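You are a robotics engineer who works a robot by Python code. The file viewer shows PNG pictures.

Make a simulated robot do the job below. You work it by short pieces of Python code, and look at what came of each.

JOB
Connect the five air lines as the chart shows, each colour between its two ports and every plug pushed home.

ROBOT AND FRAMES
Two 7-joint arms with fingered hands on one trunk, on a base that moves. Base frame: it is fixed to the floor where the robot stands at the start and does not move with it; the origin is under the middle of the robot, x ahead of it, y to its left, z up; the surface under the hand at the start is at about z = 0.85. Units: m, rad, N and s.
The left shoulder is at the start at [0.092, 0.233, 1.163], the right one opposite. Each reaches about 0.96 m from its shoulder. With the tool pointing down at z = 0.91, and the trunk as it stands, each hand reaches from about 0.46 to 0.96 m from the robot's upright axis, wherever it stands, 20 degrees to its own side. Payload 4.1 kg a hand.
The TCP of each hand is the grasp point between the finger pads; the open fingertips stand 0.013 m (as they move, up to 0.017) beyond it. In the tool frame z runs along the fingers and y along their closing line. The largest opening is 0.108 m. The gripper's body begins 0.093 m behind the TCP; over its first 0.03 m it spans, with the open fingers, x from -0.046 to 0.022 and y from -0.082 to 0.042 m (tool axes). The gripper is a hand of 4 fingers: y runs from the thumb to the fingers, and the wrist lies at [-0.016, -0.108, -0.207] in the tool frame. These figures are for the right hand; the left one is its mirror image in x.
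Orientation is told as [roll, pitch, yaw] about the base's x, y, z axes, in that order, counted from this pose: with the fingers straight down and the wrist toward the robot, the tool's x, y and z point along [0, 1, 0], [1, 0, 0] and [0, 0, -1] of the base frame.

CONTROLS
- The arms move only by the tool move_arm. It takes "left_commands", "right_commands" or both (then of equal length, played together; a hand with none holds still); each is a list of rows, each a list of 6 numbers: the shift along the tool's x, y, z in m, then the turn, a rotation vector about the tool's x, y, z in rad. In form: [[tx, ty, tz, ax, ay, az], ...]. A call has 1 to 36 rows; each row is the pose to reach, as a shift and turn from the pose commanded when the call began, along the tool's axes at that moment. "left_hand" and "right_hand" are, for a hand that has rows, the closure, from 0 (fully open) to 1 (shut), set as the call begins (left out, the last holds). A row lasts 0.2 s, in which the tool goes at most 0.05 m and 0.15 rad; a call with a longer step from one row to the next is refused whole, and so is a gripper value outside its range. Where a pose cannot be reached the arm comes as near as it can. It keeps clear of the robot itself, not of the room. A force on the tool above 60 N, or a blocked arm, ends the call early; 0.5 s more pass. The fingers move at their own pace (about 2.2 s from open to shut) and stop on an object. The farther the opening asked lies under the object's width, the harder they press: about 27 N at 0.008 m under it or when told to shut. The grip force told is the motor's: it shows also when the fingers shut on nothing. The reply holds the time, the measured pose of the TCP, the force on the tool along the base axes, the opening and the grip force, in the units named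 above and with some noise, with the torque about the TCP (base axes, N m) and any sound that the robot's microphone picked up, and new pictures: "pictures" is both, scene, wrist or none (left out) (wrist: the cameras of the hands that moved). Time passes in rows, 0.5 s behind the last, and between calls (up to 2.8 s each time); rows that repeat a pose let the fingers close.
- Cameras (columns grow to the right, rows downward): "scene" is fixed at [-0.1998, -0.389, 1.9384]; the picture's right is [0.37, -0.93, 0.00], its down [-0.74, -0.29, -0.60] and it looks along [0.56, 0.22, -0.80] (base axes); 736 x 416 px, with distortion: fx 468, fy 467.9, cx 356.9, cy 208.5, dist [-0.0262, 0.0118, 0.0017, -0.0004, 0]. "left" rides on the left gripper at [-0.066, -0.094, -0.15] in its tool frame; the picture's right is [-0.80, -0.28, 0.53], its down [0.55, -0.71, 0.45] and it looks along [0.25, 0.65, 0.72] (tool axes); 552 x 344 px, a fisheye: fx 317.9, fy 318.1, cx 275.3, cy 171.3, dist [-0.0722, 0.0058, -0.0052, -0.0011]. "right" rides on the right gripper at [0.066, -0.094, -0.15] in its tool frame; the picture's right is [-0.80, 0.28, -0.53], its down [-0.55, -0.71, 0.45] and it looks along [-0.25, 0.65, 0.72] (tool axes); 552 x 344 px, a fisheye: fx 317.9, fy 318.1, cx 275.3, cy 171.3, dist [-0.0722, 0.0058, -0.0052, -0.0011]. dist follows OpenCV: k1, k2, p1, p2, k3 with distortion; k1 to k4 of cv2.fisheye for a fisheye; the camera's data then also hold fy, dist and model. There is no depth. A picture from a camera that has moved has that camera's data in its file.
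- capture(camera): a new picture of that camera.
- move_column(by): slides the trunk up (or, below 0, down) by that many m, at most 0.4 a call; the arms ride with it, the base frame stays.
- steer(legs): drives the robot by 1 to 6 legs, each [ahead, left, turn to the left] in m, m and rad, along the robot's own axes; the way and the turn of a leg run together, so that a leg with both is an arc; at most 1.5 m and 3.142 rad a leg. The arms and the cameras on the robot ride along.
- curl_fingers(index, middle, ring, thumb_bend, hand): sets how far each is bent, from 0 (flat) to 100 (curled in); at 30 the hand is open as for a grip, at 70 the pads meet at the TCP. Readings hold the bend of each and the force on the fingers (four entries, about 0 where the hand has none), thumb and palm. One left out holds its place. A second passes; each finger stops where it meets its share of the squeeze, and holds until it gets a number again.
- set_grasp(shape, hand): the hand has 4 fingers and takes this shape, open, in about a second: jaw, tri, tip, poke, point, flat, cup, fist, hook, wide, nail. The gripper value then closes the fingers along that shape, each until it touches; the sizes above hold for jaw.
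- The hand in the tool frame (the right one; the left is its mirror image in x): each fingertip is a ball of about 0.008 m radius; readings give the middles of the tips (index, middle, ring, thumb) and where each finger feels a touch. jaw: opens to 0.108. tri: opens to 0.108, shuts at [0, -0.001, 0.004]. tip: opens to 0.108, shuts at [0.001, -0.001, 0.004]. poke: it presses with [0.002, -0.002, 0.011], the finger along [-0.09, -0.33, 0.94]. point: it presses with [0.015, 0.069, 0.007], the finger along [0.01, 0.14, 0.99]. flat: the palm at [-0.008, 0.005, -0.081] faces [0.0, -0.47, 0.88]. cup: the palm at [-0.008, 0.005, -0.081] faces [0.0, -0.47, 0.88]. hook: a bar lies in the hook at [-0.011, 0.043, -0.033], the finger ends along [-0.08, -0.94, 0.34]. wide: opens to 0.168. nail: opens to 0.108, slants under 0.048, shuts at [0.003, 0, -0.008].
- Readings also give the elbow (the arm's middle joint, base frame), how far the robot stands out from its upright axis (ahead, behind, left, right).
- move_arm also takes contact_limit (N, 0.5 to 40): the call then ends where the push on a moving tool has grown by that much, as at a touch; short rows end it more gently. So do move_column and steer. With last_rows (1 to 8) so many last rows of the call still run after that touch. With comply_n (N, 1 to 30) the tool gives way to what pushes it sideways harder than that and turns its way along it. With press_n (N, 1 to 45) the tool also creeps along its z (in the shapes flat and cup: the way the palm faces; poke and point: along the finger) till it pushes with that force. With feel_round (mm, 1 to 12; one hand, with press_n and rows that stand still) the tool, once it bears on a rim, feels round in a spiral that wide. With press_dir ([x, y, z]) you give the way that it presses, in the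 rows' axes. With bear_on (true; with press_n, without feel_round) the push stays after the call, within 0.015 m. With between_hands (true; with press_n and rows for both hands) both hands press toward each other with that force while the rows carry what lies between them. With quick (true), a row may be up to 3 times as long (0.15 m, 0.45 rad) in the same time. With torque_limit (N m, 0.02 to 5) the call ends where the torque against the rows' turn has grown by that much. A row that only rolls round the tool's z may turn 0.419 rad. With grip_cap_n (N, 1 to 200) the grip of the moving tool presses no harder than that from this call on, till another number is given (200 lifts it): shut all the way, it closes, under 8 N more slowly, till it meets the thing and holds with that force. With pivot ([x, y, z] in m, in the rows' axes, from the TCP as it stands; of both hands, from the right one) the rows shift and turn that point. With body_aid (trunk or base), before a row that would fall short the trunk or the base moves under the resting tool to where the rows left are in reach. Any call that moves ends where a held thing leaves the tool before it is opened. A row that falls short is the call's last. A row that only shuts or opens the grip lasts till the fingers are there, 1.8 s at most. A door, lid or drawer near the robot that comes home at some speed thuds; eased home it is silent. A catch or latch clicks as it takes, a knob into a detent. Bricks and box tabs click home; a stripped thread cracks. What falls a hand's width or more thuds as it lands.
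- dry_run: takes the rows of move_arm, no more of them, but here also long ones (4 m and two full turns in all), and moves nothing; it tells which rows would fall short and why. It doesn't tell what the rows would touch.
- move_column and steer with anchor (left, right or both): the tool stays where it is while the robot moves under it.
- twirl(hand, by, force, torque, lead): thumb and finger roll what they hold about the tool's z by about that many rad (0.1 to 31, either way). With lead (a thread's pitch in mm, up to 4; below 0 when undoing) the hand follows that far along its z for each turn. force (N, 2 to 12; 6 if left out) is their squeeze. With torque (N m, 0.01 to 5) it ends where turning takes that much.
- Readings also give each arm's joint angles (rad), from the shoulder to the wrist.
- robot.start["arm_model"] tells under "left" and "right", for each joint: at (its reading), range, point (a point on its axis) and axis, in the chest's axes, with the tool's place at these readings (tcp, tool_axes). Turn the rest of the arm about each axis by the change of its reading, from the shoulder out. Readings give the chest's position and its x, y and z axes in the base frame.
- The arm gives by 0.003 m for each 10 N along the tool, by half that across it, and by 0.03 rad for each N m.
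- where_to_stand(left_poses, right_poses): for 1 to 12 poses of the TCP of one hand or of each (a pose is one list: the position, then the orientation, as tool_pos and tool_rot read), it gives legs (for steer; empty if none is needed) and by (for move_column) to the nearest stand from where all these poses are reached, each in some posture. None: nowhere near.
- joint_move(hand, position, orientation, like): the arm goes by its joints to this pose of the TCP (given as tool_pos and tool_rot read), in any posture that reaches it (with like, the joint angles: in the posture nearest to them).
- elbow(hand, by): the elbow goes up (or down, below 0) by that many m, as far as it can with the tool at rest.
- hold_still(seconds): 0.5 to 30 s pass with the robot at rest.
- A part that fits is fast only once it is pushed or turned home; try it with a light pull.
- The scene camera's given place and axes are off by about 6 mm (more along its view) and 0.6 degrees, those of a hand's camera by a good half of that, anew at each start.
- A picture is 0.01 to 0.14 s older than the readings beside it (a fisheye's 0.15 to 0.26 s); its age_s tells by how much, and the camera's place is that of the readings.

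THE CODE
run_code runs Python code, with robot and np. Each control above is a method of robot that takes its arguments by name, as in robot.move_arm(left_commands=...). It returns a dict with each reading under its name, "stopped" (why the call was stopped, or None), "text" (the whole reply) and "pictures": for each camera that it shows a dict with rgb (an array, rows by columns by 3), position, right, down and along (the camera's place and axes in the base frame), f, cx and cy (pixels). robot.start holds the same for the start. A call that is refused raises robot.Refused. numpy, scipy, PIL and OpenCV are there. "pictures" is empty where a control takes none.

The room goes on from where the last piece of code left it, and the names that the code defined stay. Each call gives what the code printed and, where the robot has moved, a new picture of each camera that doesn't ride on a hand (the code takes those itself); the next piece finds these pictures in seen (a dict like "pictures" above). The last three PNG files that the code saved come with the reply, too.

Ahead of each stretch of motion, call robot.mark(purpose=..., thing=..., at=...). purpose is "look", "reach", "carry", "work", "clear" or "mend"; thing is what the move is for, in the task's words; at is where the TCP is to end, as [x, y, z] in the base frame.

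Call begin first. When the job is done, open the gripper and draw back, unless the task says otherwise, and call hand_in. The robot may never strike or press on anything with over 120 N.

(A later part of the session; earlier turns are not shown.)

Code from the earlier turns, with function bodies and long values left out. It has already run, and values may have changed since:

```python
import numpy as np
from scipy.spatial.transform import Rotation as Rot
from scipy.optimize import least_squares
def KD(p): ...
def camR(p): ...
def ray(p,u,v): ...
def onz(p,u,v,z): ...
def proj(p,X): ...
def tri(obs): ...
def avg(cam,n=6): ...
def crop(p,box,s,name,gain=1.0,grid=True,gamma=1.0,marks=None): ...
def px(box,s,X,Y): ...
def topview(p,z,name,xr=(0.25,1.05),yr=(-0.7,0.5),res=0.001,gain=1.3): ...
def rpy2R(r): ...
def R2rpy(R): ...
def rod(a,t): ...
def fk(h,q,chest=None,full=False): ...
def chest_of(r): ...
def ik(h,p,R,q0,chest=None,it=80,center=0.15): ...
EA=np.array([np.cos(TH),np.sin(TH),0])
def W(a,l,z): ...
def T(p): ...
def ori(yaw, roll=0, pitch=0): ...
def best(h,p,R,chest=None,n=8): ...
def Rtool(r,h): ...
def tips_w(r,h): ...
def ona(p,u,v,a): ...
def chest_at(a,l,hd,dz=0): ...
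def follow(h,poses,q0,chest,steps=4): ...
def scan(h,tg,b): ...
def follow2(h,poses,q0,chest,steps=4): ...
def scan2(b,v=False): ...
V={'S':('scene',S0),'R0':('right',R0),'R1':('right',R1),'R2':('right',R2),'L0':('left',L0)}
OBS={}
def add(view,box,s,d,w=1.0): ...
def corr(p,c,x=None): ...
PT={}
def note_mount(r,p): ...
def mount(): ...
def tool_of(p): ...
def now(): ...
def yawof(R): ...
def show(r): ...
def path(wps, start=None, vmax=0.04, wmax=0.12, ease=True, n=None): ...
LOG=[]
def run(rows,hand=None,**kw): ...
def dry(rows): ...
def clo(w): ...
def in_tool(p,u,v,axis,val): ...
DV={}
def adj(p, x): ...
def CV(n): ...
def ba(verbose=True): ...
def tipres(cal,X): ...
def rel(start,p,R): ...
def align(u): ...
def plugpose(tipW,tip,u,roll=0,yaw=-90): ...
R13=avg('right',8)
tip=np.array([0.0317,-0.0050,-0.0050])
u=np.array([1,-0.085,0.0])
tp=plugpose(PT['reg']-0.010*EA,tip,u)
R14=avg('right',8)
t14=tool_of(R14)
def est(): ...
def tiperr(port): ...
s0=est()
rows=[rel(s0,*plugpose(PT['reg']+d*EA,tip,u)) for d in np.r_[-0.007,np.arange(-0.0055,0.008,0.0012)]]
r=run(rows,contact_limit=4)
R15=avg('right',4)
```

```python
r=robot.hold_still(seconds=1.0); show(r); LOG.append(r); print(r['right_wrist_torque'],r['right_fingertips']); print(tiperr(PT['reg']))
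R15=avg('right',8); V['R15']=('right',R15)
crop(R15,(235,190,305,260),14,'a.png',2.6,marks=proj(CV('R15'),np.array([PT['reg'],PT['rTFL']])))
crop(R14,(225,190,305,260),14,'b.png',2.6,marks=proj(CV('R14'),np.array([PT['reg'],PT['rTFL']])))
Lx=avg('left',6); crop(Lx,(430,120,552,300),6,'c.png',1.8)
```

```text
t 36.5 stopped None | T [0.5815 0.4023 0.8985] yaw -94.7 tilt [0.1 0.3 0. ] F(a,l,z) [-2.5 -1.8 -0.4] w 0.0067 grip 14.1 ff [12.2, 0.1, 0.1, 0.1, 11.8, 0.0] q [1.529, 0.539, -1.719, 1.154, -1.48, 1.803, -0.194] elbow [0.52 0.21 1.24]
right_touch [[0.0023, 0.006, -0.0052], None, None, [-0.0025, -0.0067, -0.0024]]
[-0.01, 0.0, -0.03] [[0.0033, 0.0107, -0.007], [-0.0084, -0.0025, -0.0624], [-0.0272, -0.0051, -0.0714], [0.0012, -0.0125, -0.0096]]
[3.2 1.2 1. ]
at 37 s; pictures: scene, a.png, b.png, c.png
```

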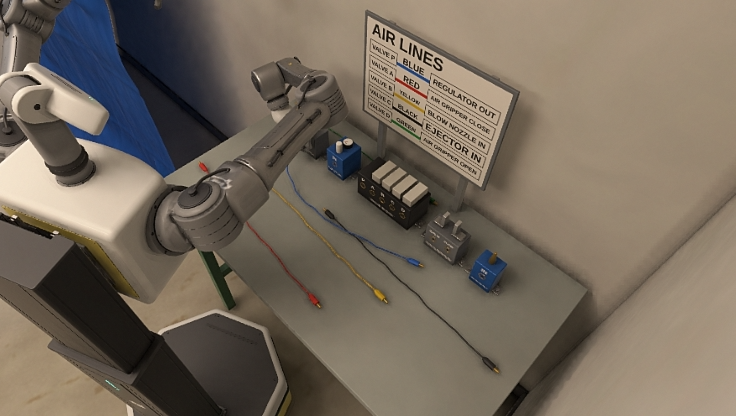

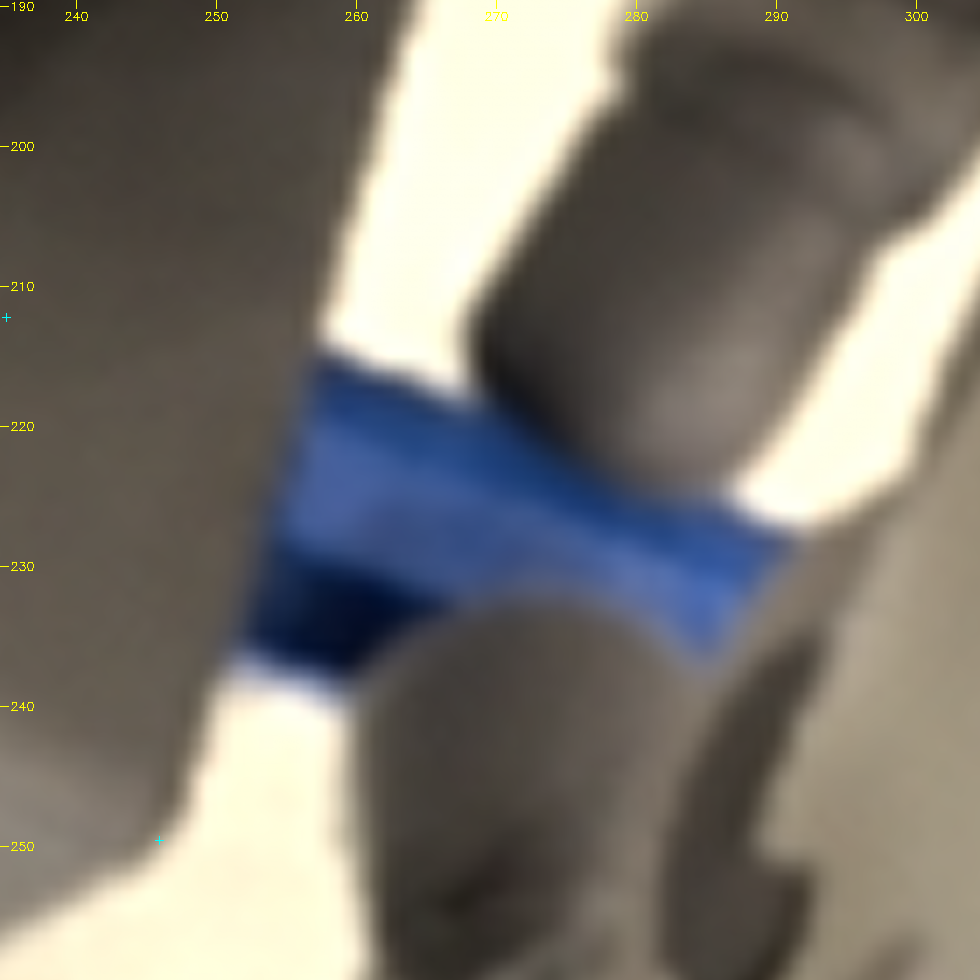

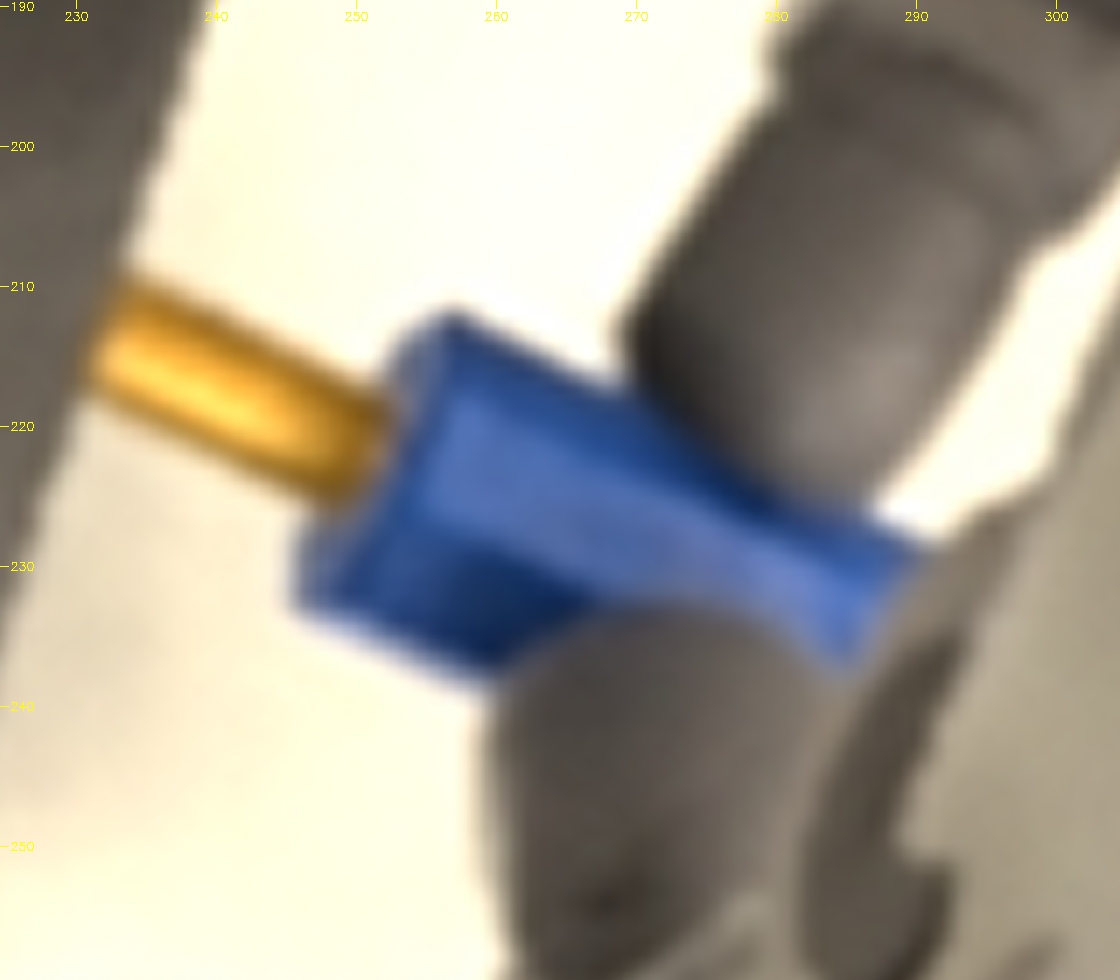

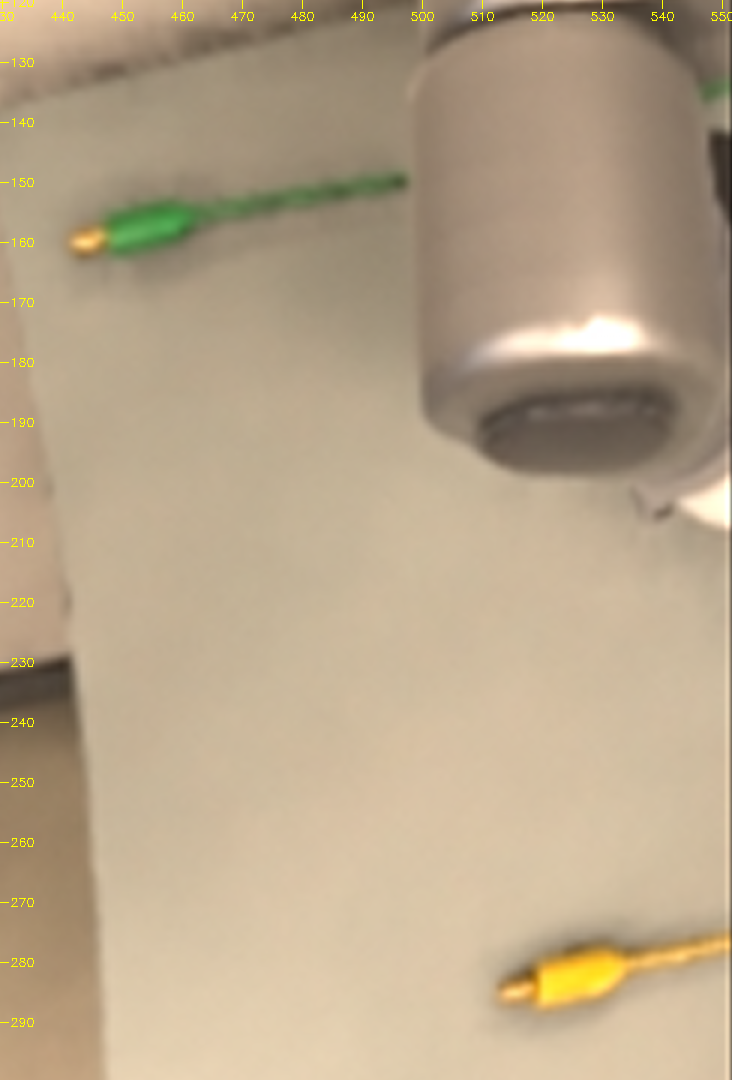

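```python
crop(R15,(105,160,265,320),7,'a.png',2.2)
crop(R14,(80,160,240,320),7,'b.png',2.2)
crop(R13,(0,90,160,250),7,'c.png',2.2)
```

```text
at 37 s; pictures: a.png, b.png, c.png
```

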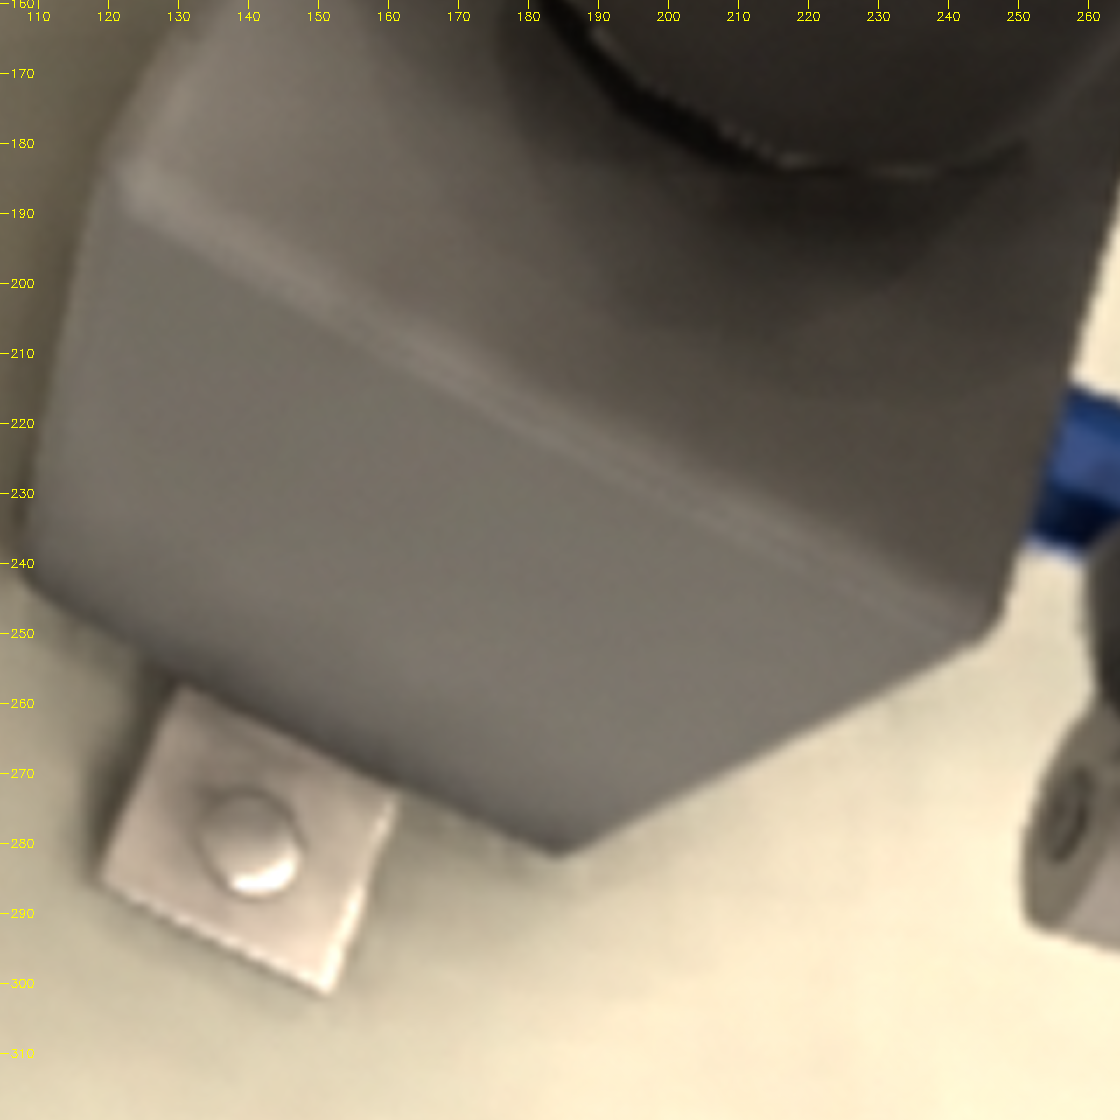

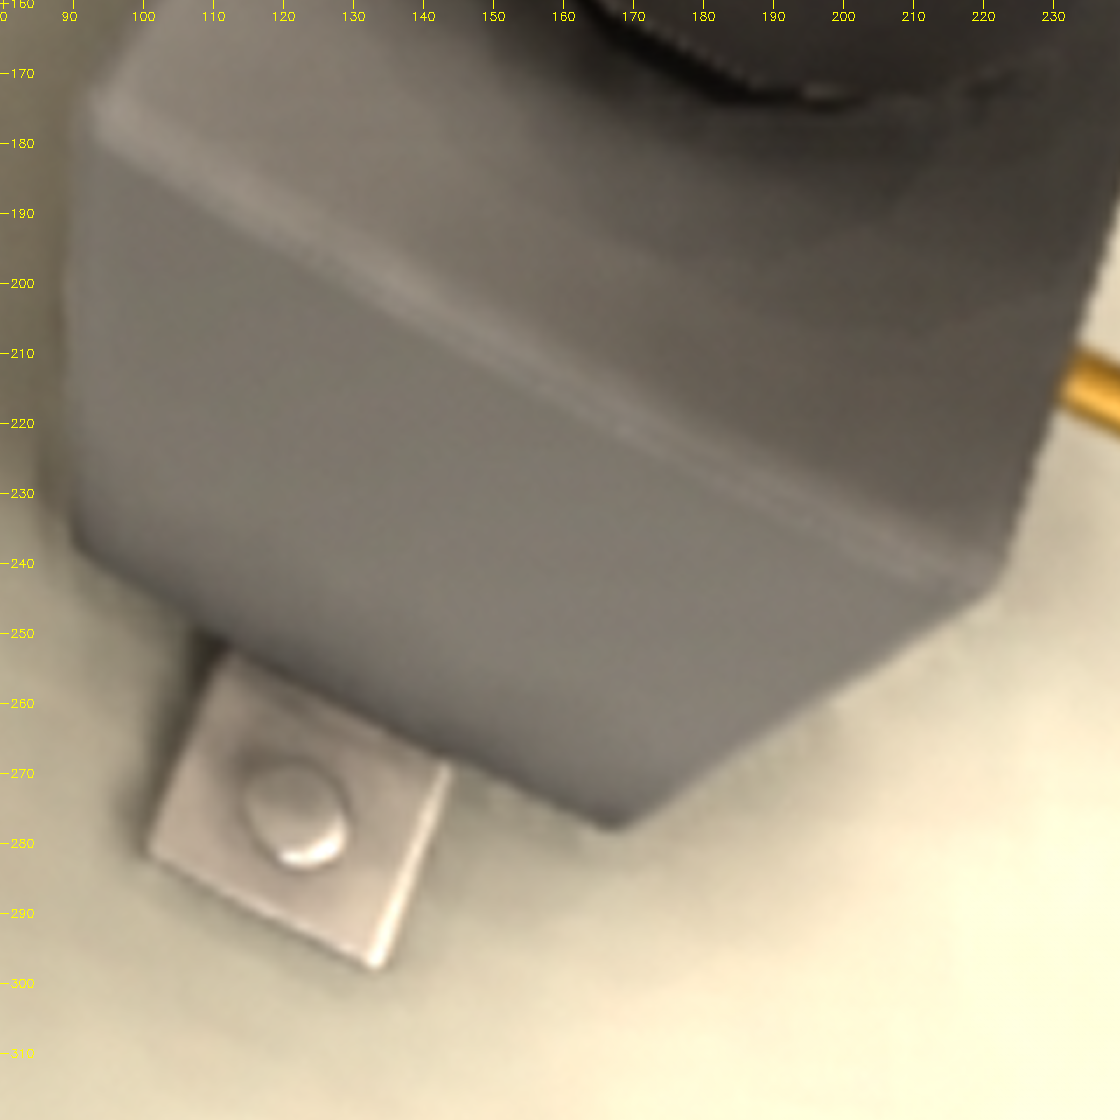

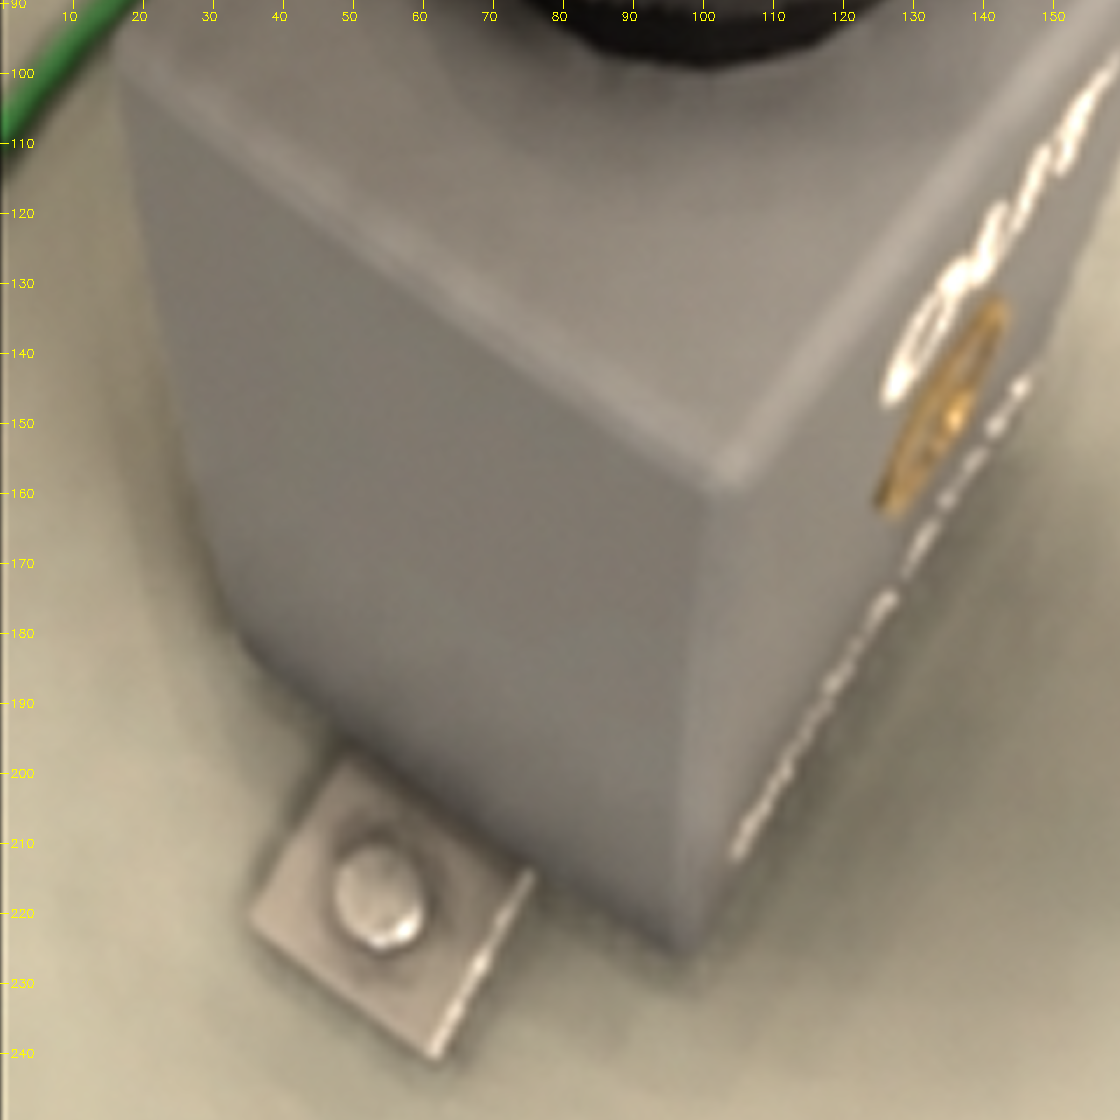

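```python
add('R15',(105,160),7,dict(b0=(251,843),b0a=(327,992),b0b=(102,880),b0c=(394,795),b0d=(183,683)))
add('R14',(80,160),7,dict(b0=(298,815),b0a=(376,967),b0b=(148,850),b0c=(445,767),b0d=(230,652)))
add('R13',(0,90),7,dict(b0=(379,898),b0a=(436,1058),b0b=(250,915),b0c=(529,872),b0d=(347,757)))
add('R15',(105,160),7,dict(rBFL=(557,862),rTFL=(1000,632),rTBL=(104,170)),0.4)
add('R14',(80,160),7,dict(rBFL=(612,837),rTFL=(1000,586),rTBL=(80,105)),0.4)
ba()
for v in ('R14','R15'):
    tt=tool_of(adj(V[v][1],DV[v])); print(v,'tool',T(tt[0]),'port px',proj(CV(v),PT['reg']),'port in tool',(PT['reg']-tt[0])@tt[1])
for k in ('b0','b0a','b0b','b0c','b0d','reg','rTFL','rBFL'): print(k,T(PT[k]))
def ontool_ray(u_,v_):
    o,d=ray(corr(R15,'right'),u_,v_); t,R=tool_of(R15); return (o-t)@R,d@R
for y in (218,212,214.7): print([in_tool(R15,235,y,2,z) for z in (-0.005,0.0)])
```

```text
right [ 0.0012 -0.0014 -0.0055 -0.0006 -0.0027  0.0036] sd [0.0006 0.0006 0.0009 0.0024 0.002  0.0019]
{'S': 0.26, 'R0': 0.35, 'R1': 0.32, 'R2': 0.37, 'L0': 0.38, 'R3': 0.25, 'R4': 0.2, 'R7': 0.39, 'R8': 0.26, 'R12': 0.31, 'R13': 0.36, 'R14': 0.16, 'R15': 0.2}
{'R0': [0.1, -0.2, -0.2], 'R1': [-0.3, -0.2, 0.2], 'R2': [-0.2, -0.0, -0.3], 'L0': [-0.0, -0.0, -0.1], 'R3': [0.4, -0.0, 0.6], 'R4': [-0.5, 0.0, 0.2], 'R7': [1.0, 0.7, 0.5], 'R8': [0.6, -0.8, 0.1], 'R12': [-0.7, 0.2, -0.1], 'R13': [0.0, 0.4, -0.4], 'R14': [-0.5, 0.3, -0.2], 'R15': [0.3, -0.3, -0.2]}
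  big R2 eTFL [-0.9  1. ]
R14 tool [0.5694 0.3988 0.896 ] port px [[216.0089 206.1463]] port in tool [ 0.0403 -0.0083 -0.0064]
R15 tool [0.5817 0.4018 0.8981] port px [[235.1787 212.5855]] port in tool [ 0.0284 -0.0038 -0.0043]
b0 [0.6408 0.4532 0.8553]
b0a [0.629  0.4622 0.851 ]
b0b [0.652  0.4627 0.8544]
b0c [0.6298 0.4416 0.852 ]
b0d [0.6522 0.4421 0.8525]
reg [0.6103 0.4033 0.9025]
rTFL [0.6116 0.4392 0.9406]
rBFL [0.6125 0.4399 0.85  ]
[array([ 0.0273, -0.0074, -0.005 ]), array([ 0.026 , -0.0044,  0.    ])]
[array([ 0.0288, -0.004 , -0.005 ]), array([ 0.0275, -0.0009,  0.    ])]
[array([ 0.0281, -0.0055, -0.005 ]), array([ 0.0268, -0.0025,  0.    ])]
at 37 s; pictures: none, as the robot has not moved
```

```python
print([l for l in r['text'].split('\n') if 'mean' in l or 'force' in l])
robot.mark(purpose='mend',thing='blue air line, plug into REGULATOR OUT',at=W(0.567,0.400,0.898).tolist())
s0=est()
rows=[rel(s0,s0[0]+W(-d,0,0),s0[1]) for d in (0.004,0.010,0.0145,0.0145)]
r=run(rows); print(tiperr(PT['reg']))
R16=avg('right',8); V['R16']=('right',R16)
crop(R16,(225,190,305,260),14,'a.png',2.6,marks=proj(CV('R16'),np.array([PT['reg'],PT['rTFL']])))
crop(R16,(80,160,240,320),7,'b.png',2.2)
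```

```text
['left_wrist_force: [0.6, -0.4, -0.2]', 'left_mean force: [0.26, 0.07, 0.25]', 'left_grip_force: 0.0', 'left_finger forces: [0.0, 0.0, 0.0, 0.0, 0.0, 0.0]', 'right_wrist_force: [-3.0, -0.6, -0.4]', 'right_mean force: [-3.13, 0.79, -0.09]', 'right_grip_force: 14.1', 'right_finger forces: [12.2, 0.1, 0.1, 0.1, 11.8, 0.0]']
t 37.8 stopped None | T [0.5673 0.4026 0.8967] yaw -94.6 tilt [ 0.  -0.1 -0. ] F(a,l,z) [-1.2  1.1  0.5] w 0.0068 grip 14.0 ff [12.1, 0.0, 0.0, 0.1, 11.9, 0.1] q [1.539, 0.541, -1.74, 1.201, -1.45, 1.789, -0.154] elbow [0.52 0.21 1.24]
right_touch [[0.0021, 0.0067, -0.0045], None, None, [0.0004, -0.0072, -0.0027]]
[-11.2   1.2  -0.2]
at 38 s; pictures: scene, a.png, b.png
```

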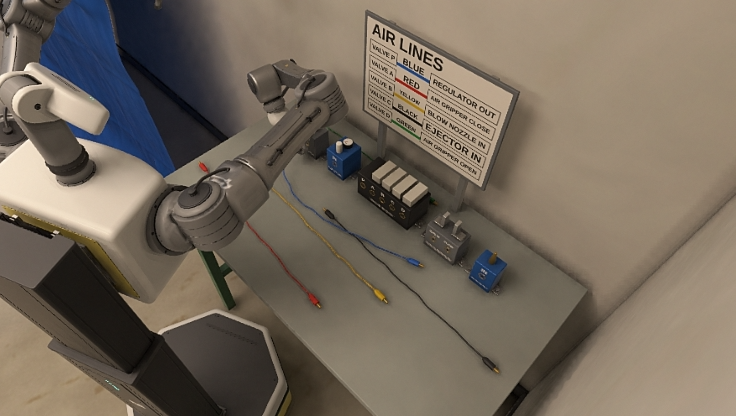

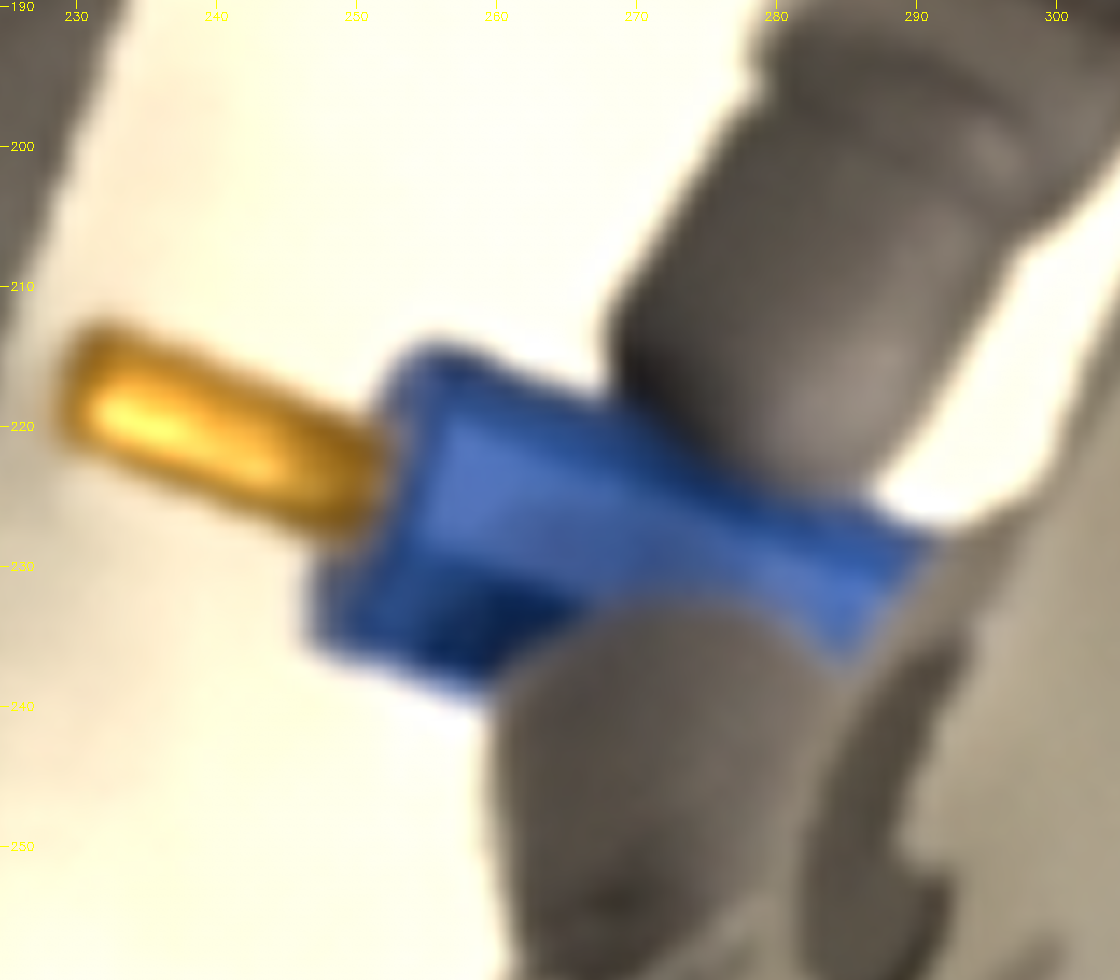

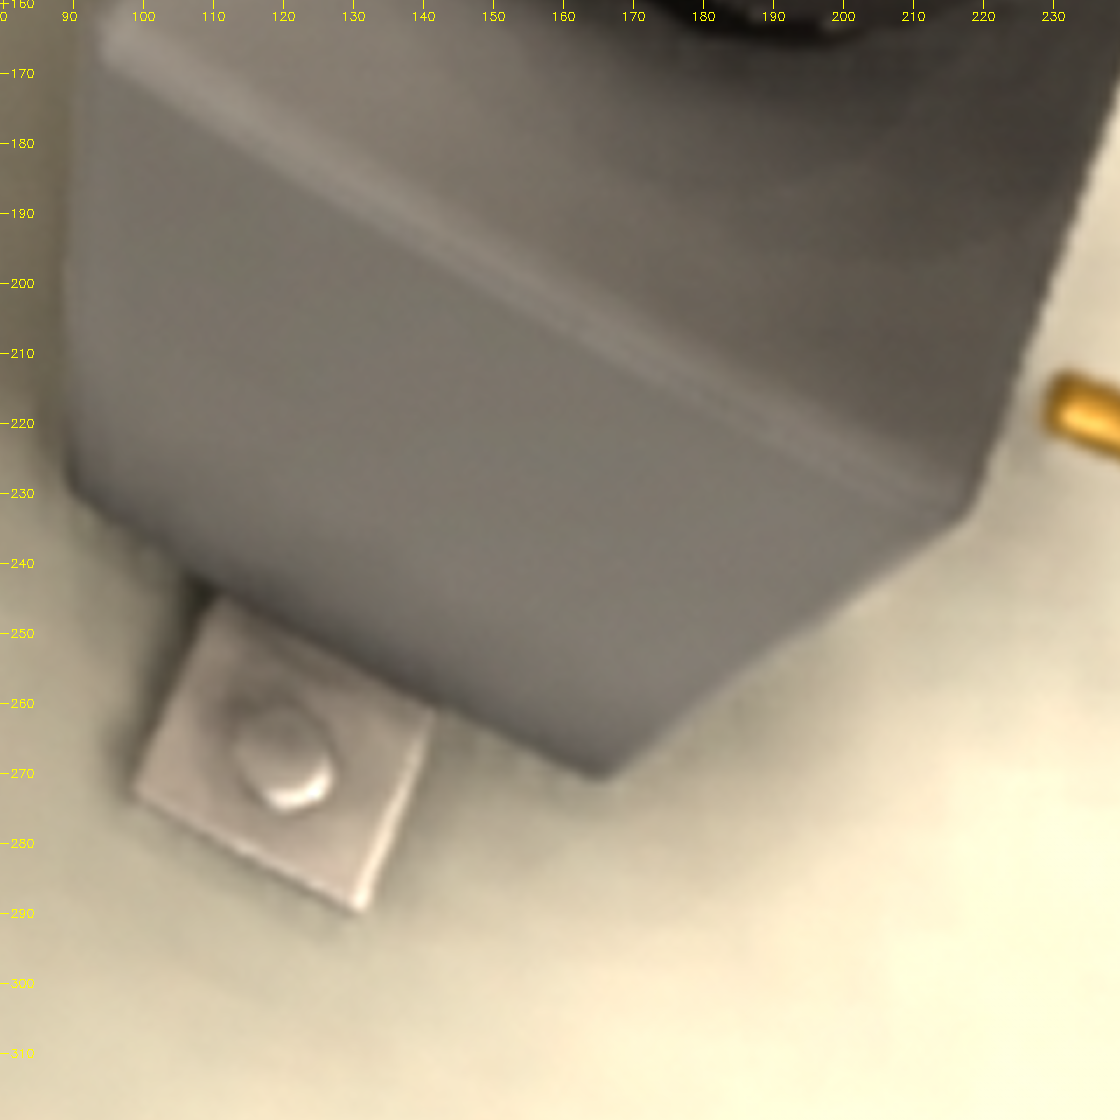

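```python
add('R16',(80,160),7,dict(b0=(283,755),b0a=(360,909),b0b=(135,790),b0c=(431,711),b0d=(221,597)))
add('R16',(80,160),7,dict(rBFL=(599,788),rTFL=(970,517)),0.4)
ba(False); t16=tool_of(adj(R16,DV['R16'])); print(T(t16[0]),T(DV['R16'][:3]))
Bx=((225,190),14)
for z in (-0.005,-0.0035):
    P_=[in_tool(R16,*px(*Bx,*XY),2,z) for XY in [(78,378),(372,485),(452,340),(915,527),(312,645),(478,700)]]
    print(z,P_, [(P_[i]-P_[i+1])/np.linalg.norm(P_[i]-P_[i+1]) for i in (0,2,4)])
print(r['right_mean force'] if 'right_mean force' in r else None)
```

```text
[0.5671 0.4024 0.8978] [ 0.0002  0.0008 -0.0002]
-0.005 [array([ 0.0302, -0.0083, -0.005 ]), array([ 0.0171, -0.0053, -0.005 ]), array([ 0.0162,  0.0029, -0.005 ]), array([-0.007 ,  0.0074, -0.005 ]), array([ 0.0169, -0.0132, -0.005 ]), array([ 0.0094, -0.0115, -0.005 ])] [array([ 0.9748, -0.223 ,  0.    ]), array([ 0.982, -0.189,  0.   ]), array([ 0.9737, -0.228 ,  0.    ])]
-0.0035 [array([ 0.0299, -0.0074, -0.0035]), array([ 0.0166, -0.0044, -0.0035]), array([ 0.0157,  0.0039, -0.0035]), array([-0.0077,  0.0084, -0.0035]), array([ 0.0164, -0.0124, -0.0035]), array([ 0.0089, -0.0106, -0.0035])] [array([ 0.9748, -0.223 ,  0.    ]), array([ 0.982, -0.189,  0.   ]), array([ 0.9737, -0.228 ,  0.    ])]
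None
at 38 s; pictures: none, as the robot has not moved
```

```python
tip=np.array([0.0302,-0.0081,-0.0047]); u=np.array([0.977,-0.21,0.0])
tp=plugpose(PT['reg']-0.008*EA,tip,u)
rows=path([tp],start=t16,vmax=0.01,wmax=0.06); rows.append(rows[-1])
r=run(rows); print(tiperr(PT['reg']))
R17=avg('right',8); V['R17']=('right',R17)
crop(R17,(225,190,305,260),14,'a.png',2.6,marks=proj(CV('R17'),np.array([PT['reg'],PT['rTFL']])))
crop(R17,(80,160,240,320),7,'b.png',2.2,marks=proj(CV('R17'),np.array([PT[k] for k in ('reg','b0','b0a','b0b','b0c','b0d')])))
```

```text
t 39.3 stopped None | T [0.5717 0.4021 0.897 ] yaw -101.9 tilt [ 0.1 -0.1 -0. ] F(a,l,z) [ 0.5 -0.1  0.5] w 0.0066 grip 14.1 ff [12.4, 0.1, 0.1, 0.1, 11.7, 0.1] q [1.522, 0.538, -1.728, 1.141, -1.405, 1.806, -0.086] elbow [0.52 0.21 1.23]
right_touch [[0.0022, 0.0062, -0.0056], None, None, [0.0009, -0.0078, -0.0016]]
[-7.8  0.9 -1.3]
at 39 s; pictures: scene, a.png, b.png
```

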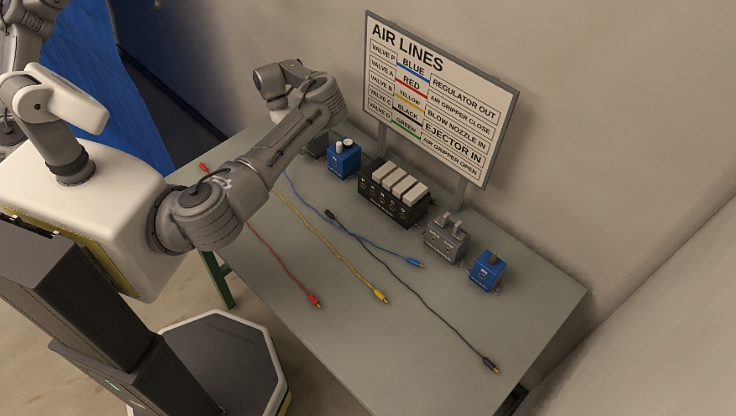

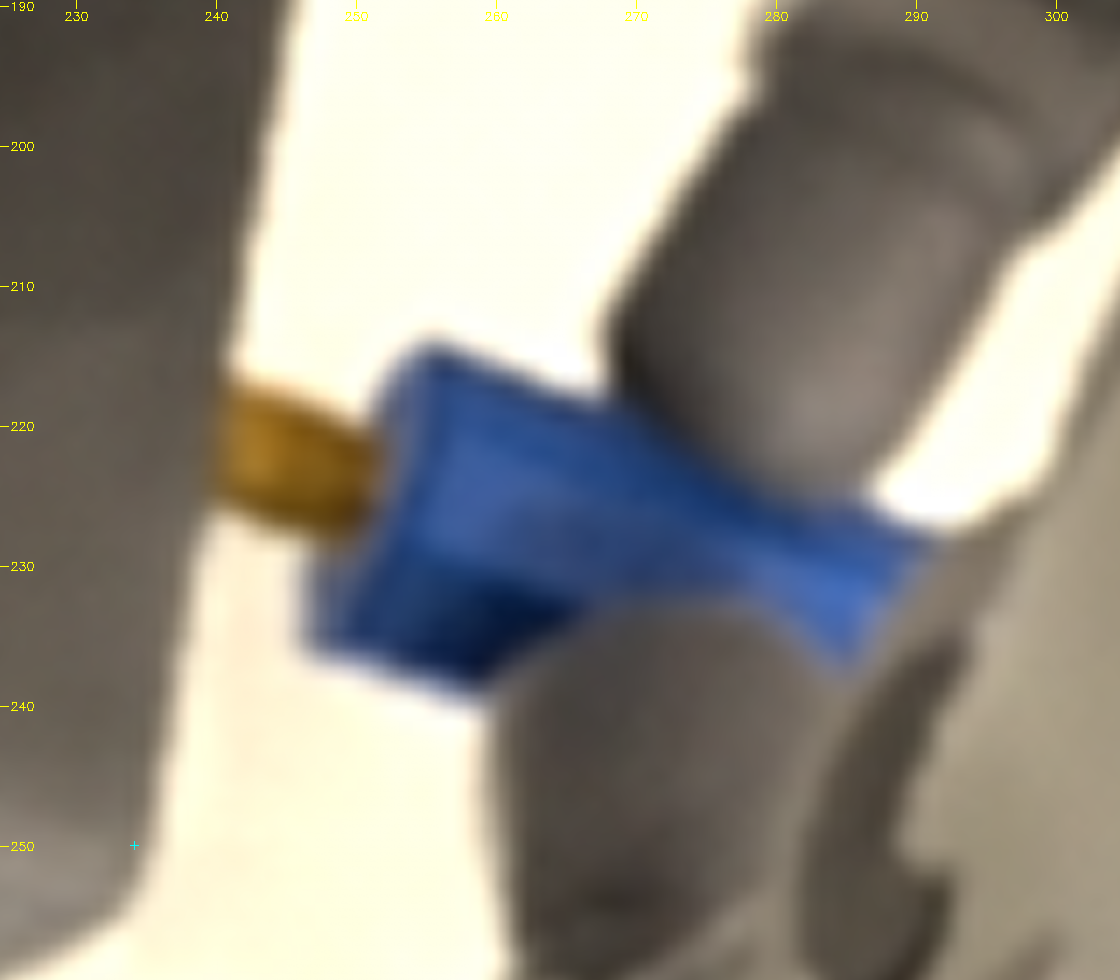

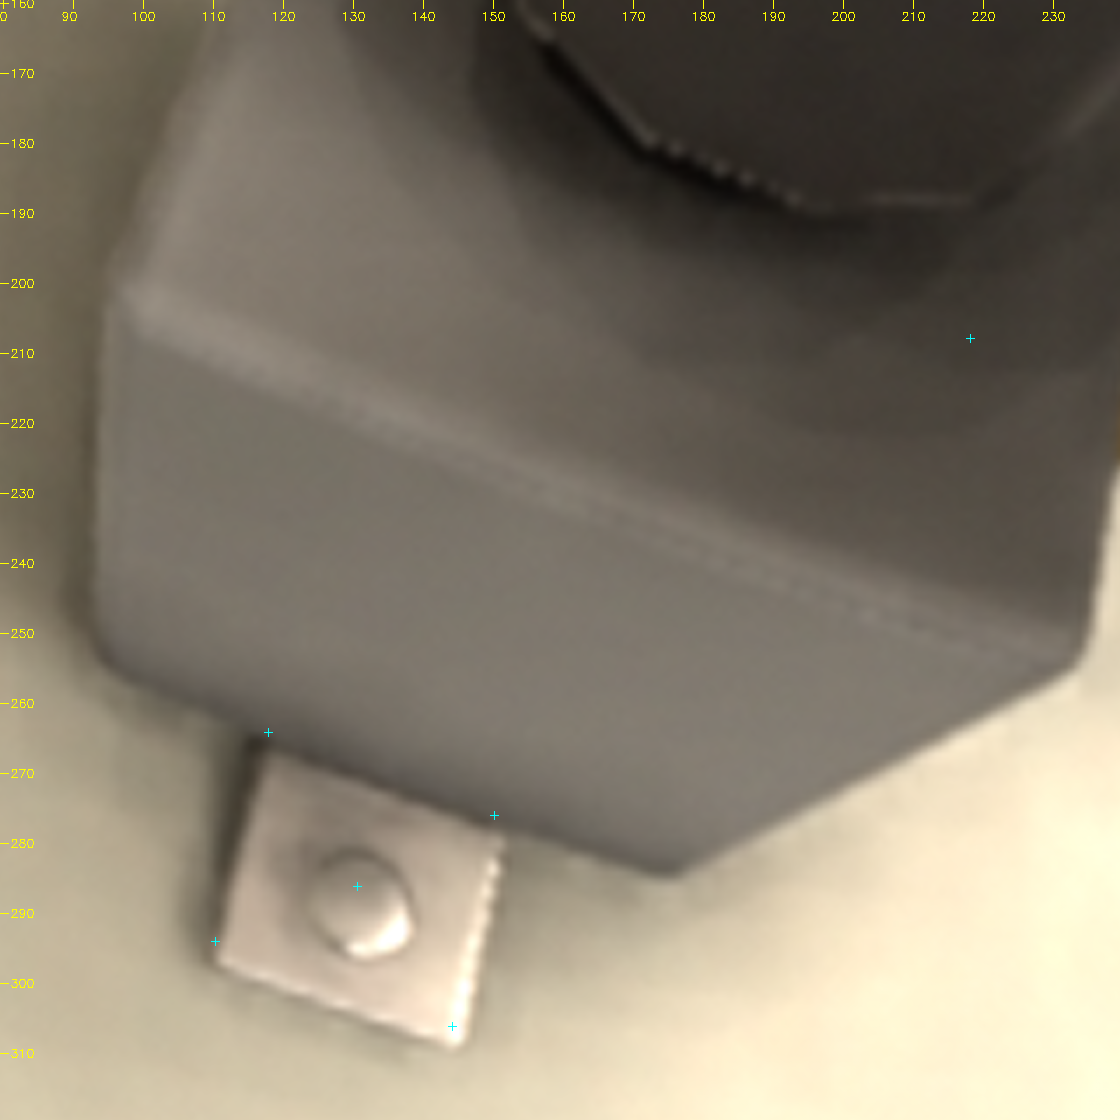

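```python
def fitview(v,sp=0.001,sr=0.002,verbose=True):
    o=[(PT[k],*OBS[(vv,k)]) for vv,k in OBS if vv==v and k in PT]
    X=np.array([a[0] for a in o]); uv=np.array([a[1:3] for a in o]); w=np.array([a[3] for a in o])[:,None]
    f=lambda x: np.r_[((proj(corr(adj(V[v][1],x),'right'),X)-uv)*w/0.45).ravel(),x[:3]/sp,x[3:]/sr]
    s=least_squares(f,np.zeros(6),x_scale=0.001); DV[v]=s.x
    if verbose: print(v,'dv',np.round(T(s.x[:3])*1000,1),np.round(s.x[3:],4),'rms',round(float(np.sqrt(np.mean(s.fun[:-6]**2))*0.45),2))
    return tool_of(adj(V[v][1],s.x))
add('R17',(80,160),7,dict(b0=(361,904),b0a=(456,1044),b0b=(215,961),b0c=(501,835),b0d=(268,752)))
add('R17',(80,160),7,dict(rBFL=(672,886),rTFL=(1086,666),rTBL=(107,280)),0.4)
t17=fitview('R17'); print(T(t17[0]),T(t17[0]+t17[1]@tip-PT['reg'])*1000)
```

```text
R17 dv [ 0.6 -1.7 -0.4] [-0.0008 -0.0004 -0.    ] rms 0.27
[0.5712 0.4013 0.8957] [-7.8224 -0.281  -2.0719]
at 39 s; pictures: none, as the robot has not moved
```

```python
def show(r):
    p=np.array(r['right_tool_pos']); R=Rtool(r,'right'); y=yawof(R)
    print('t',r['t'],'stopped',(r['stopped'] or '')[:90],'| T',T(p),'yaw %.1f'%y,'tilt',np.round(np.degrees(Rot.from_matrix(ori(y).T@R).as_rotvec()),1),'F(a,l,z)',np.round(T(r['right_wrist_force']),1),('mean',np.round(T(r['right_mean force']),2)) if 'right_mean force' in r else '','w',r['right_width'],'grip',r['right_grip_force'],'ff',r['right_finger forces'],'q',r['right_joint angles'],'elbow',np.round(T(r['right_elbow']),2))
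    for k in r:
        if k not in robot.start and not k.startswith('left') and k!='right_mean force': print('  ',k,r[k])
robot.mark(purpose='work',thing='blue air line, plug into REGULATOR OUT',at=plugpose(PT['reg']+0.014*EA,tip,u)[0].tolist())
rows=[rel(t17,*plugpose(PT['reg']+d*EA,tip,u)) for d in np.r_[-0.006,np.arange(-0.0045,0.0185,0.0015)]]
r=run(rows,contact_limit=6); print(tiperr(PT['reg']))
R18=avg('right',8); V['R18']=('right',R18)
crop(R18,(225,190,305,260),14,'a.png',2.6,marks=proj(CV('R18'),np.array([PT['reg'],PT['rTFL']])))
crop(R18,(110,160,290,320),6,'b.png',2.2,marks=proj(CV('R18'),np.array([PT[k] for k in ('reg','b0','b0a','b0b','b0c','b0d')])))
```

```text
t 42.1 stopped stopped in row 11 (right hand): the force on the tool changed by as much as was asked; the | T [0.5837 0.4029 0.8999] yaw -102.5 tilt [0.1 0.1 0. ] F(a,l,z) [-0.3 -0.3 -1. ]  w 0.0067 grip 14.3 ff [12.2, 0.0, 0.0, 0.0, 12.0, 0.0] q [1.524, 0.531, -1.728, 1.094, -1.407, 1.815, -0.117] elbow [0.51 0.21 1.23]
   right_touch [[0.001, 0.0055, -0.0033], None, None, [0.0017, -0.0074, -0.0018]]
   right joints allow a turn about the tool's z of [3.142, -2.967]
   stopped in row 11 (right hand) the force on the tool changed by as much as was asked; the commanded pose now lies on the row's line, as far along as the tool got
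[3.1 1.2 2.2]
at 42 s; pictures: scene, a.png, b.png
```

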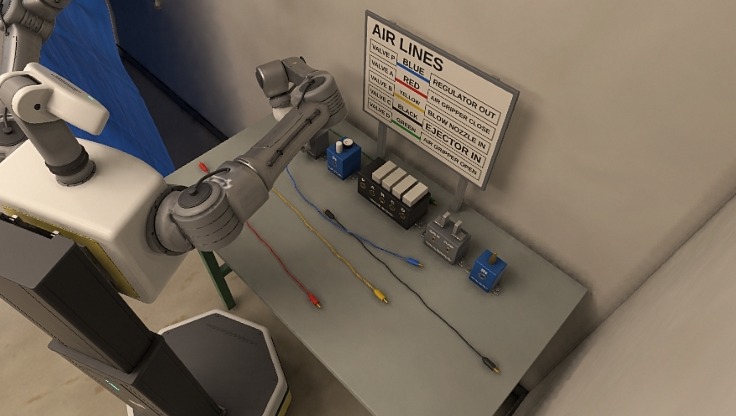

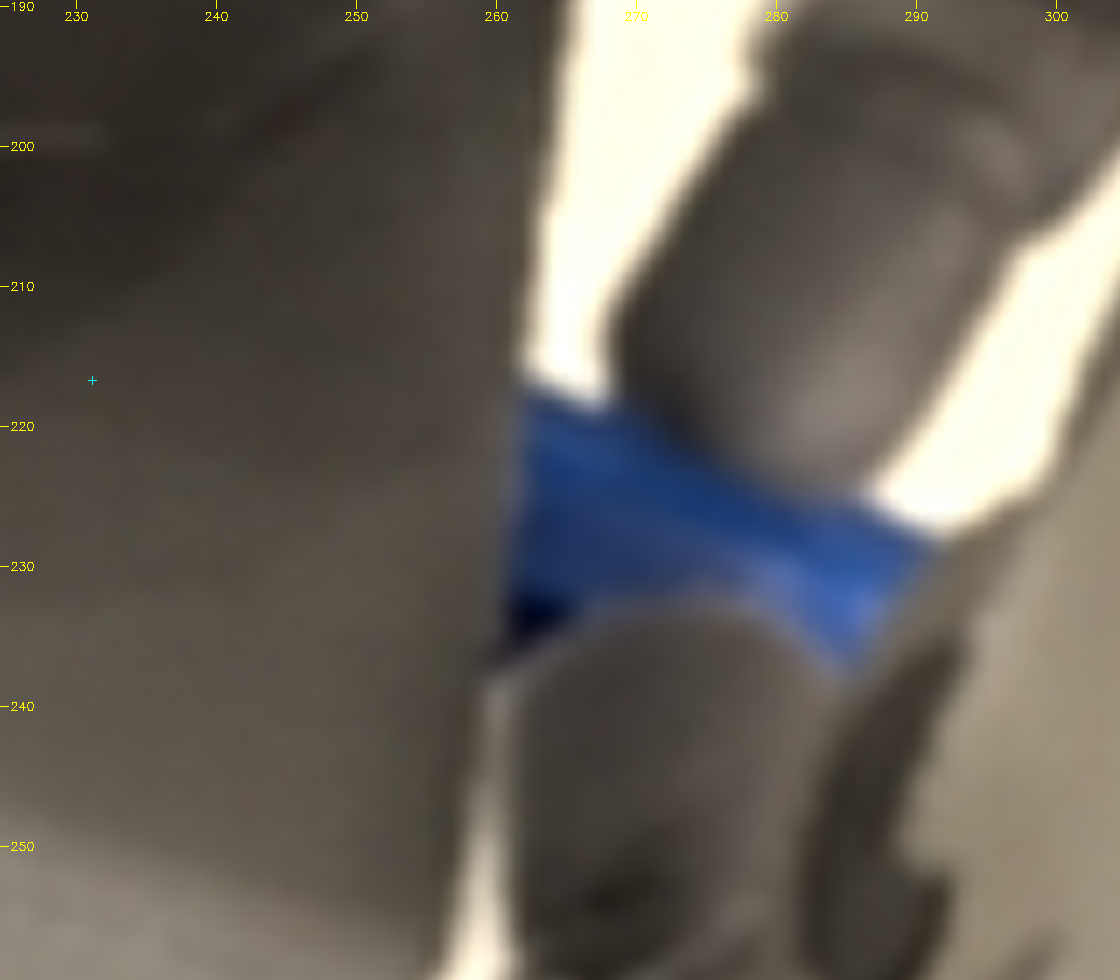

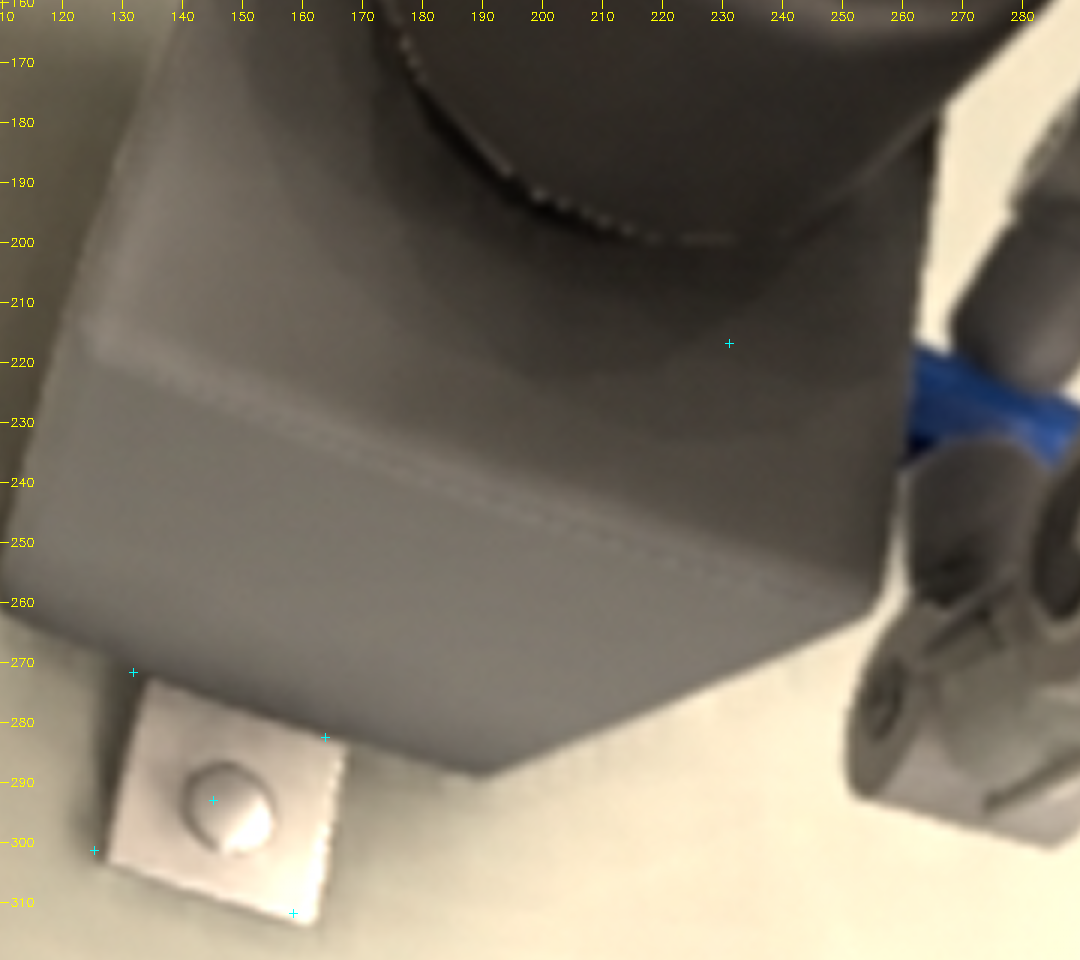

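```python
add('R18',(110,160),6,dict(b0=(228,808),b0a=(311,922),b0b=(108,860),b0c=(345,747),b0d=(149,680)))
add('R18',(110,160),6,dict(rBFL=(483,782),rTFL=(882,611),rTBL=(80,310)),0.4)
t18=fitview('R18'); print(T(t18[0]),T(t18[0]+t18[1]@tip-PT['reg'])*1000, proj(CV('R18'),PT['reg']))
print(r['text'][-900:])
```

```text
R18 dv [ 1.7 -0.4 -1.5] [-0.0022  0.0005  0.0004] rms 0.39
[0.5822 0.4027 0.8986] [3.2613 0.828  0.8044] [[234.7856 217.4541]]
 nail
right_bend: [73.0, 100.0, 100.0, 30.0]
right_finger forces: [12.2, 0.0, 0.0, 0.0, 12.0, 0.0]
right_fingertips: [[0.0033, 0.0107, -0.007], [-0.0084, -0.0025, -0.0624], [-0.0272, -0.0051, -0.0714], [0.0017, -0.0128, -0.0092]]
right_touch: [[0.001, 0.0055, -0.0033], -, -, [0.0017, -0.0074, -0.0018]]
right_joint angles: [1.524, 0.531, -1.728, 1.094, -1.407, 1.815, -0.117]
right_elbow: [0.5559, -0.017, 1.2332]
right joints allow a turn about the tool's z of: [3.142, -2.967]
trunk travel left (down, up): [-0.726, 0.214]
robot x, y, heading: [0.0852, 0.2759, 0.005]
stands out: [0.765, 0.289, 0.534, 0.378]
chest position: [0.0922, 0.2766, 1.2203]
chest axes: [[1.0, 0.0026, -0.0048], [-0.0026, 1.0, -0.0007], [0.0048, 0.0008, 1.0]]
stopped in row 11 (right hand): the force on the tool changed by as much as was asked; the commanded pose now lies on the row's line, as far along as the tool got
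at 42 s; pictures: none, as the robot has not moved
```

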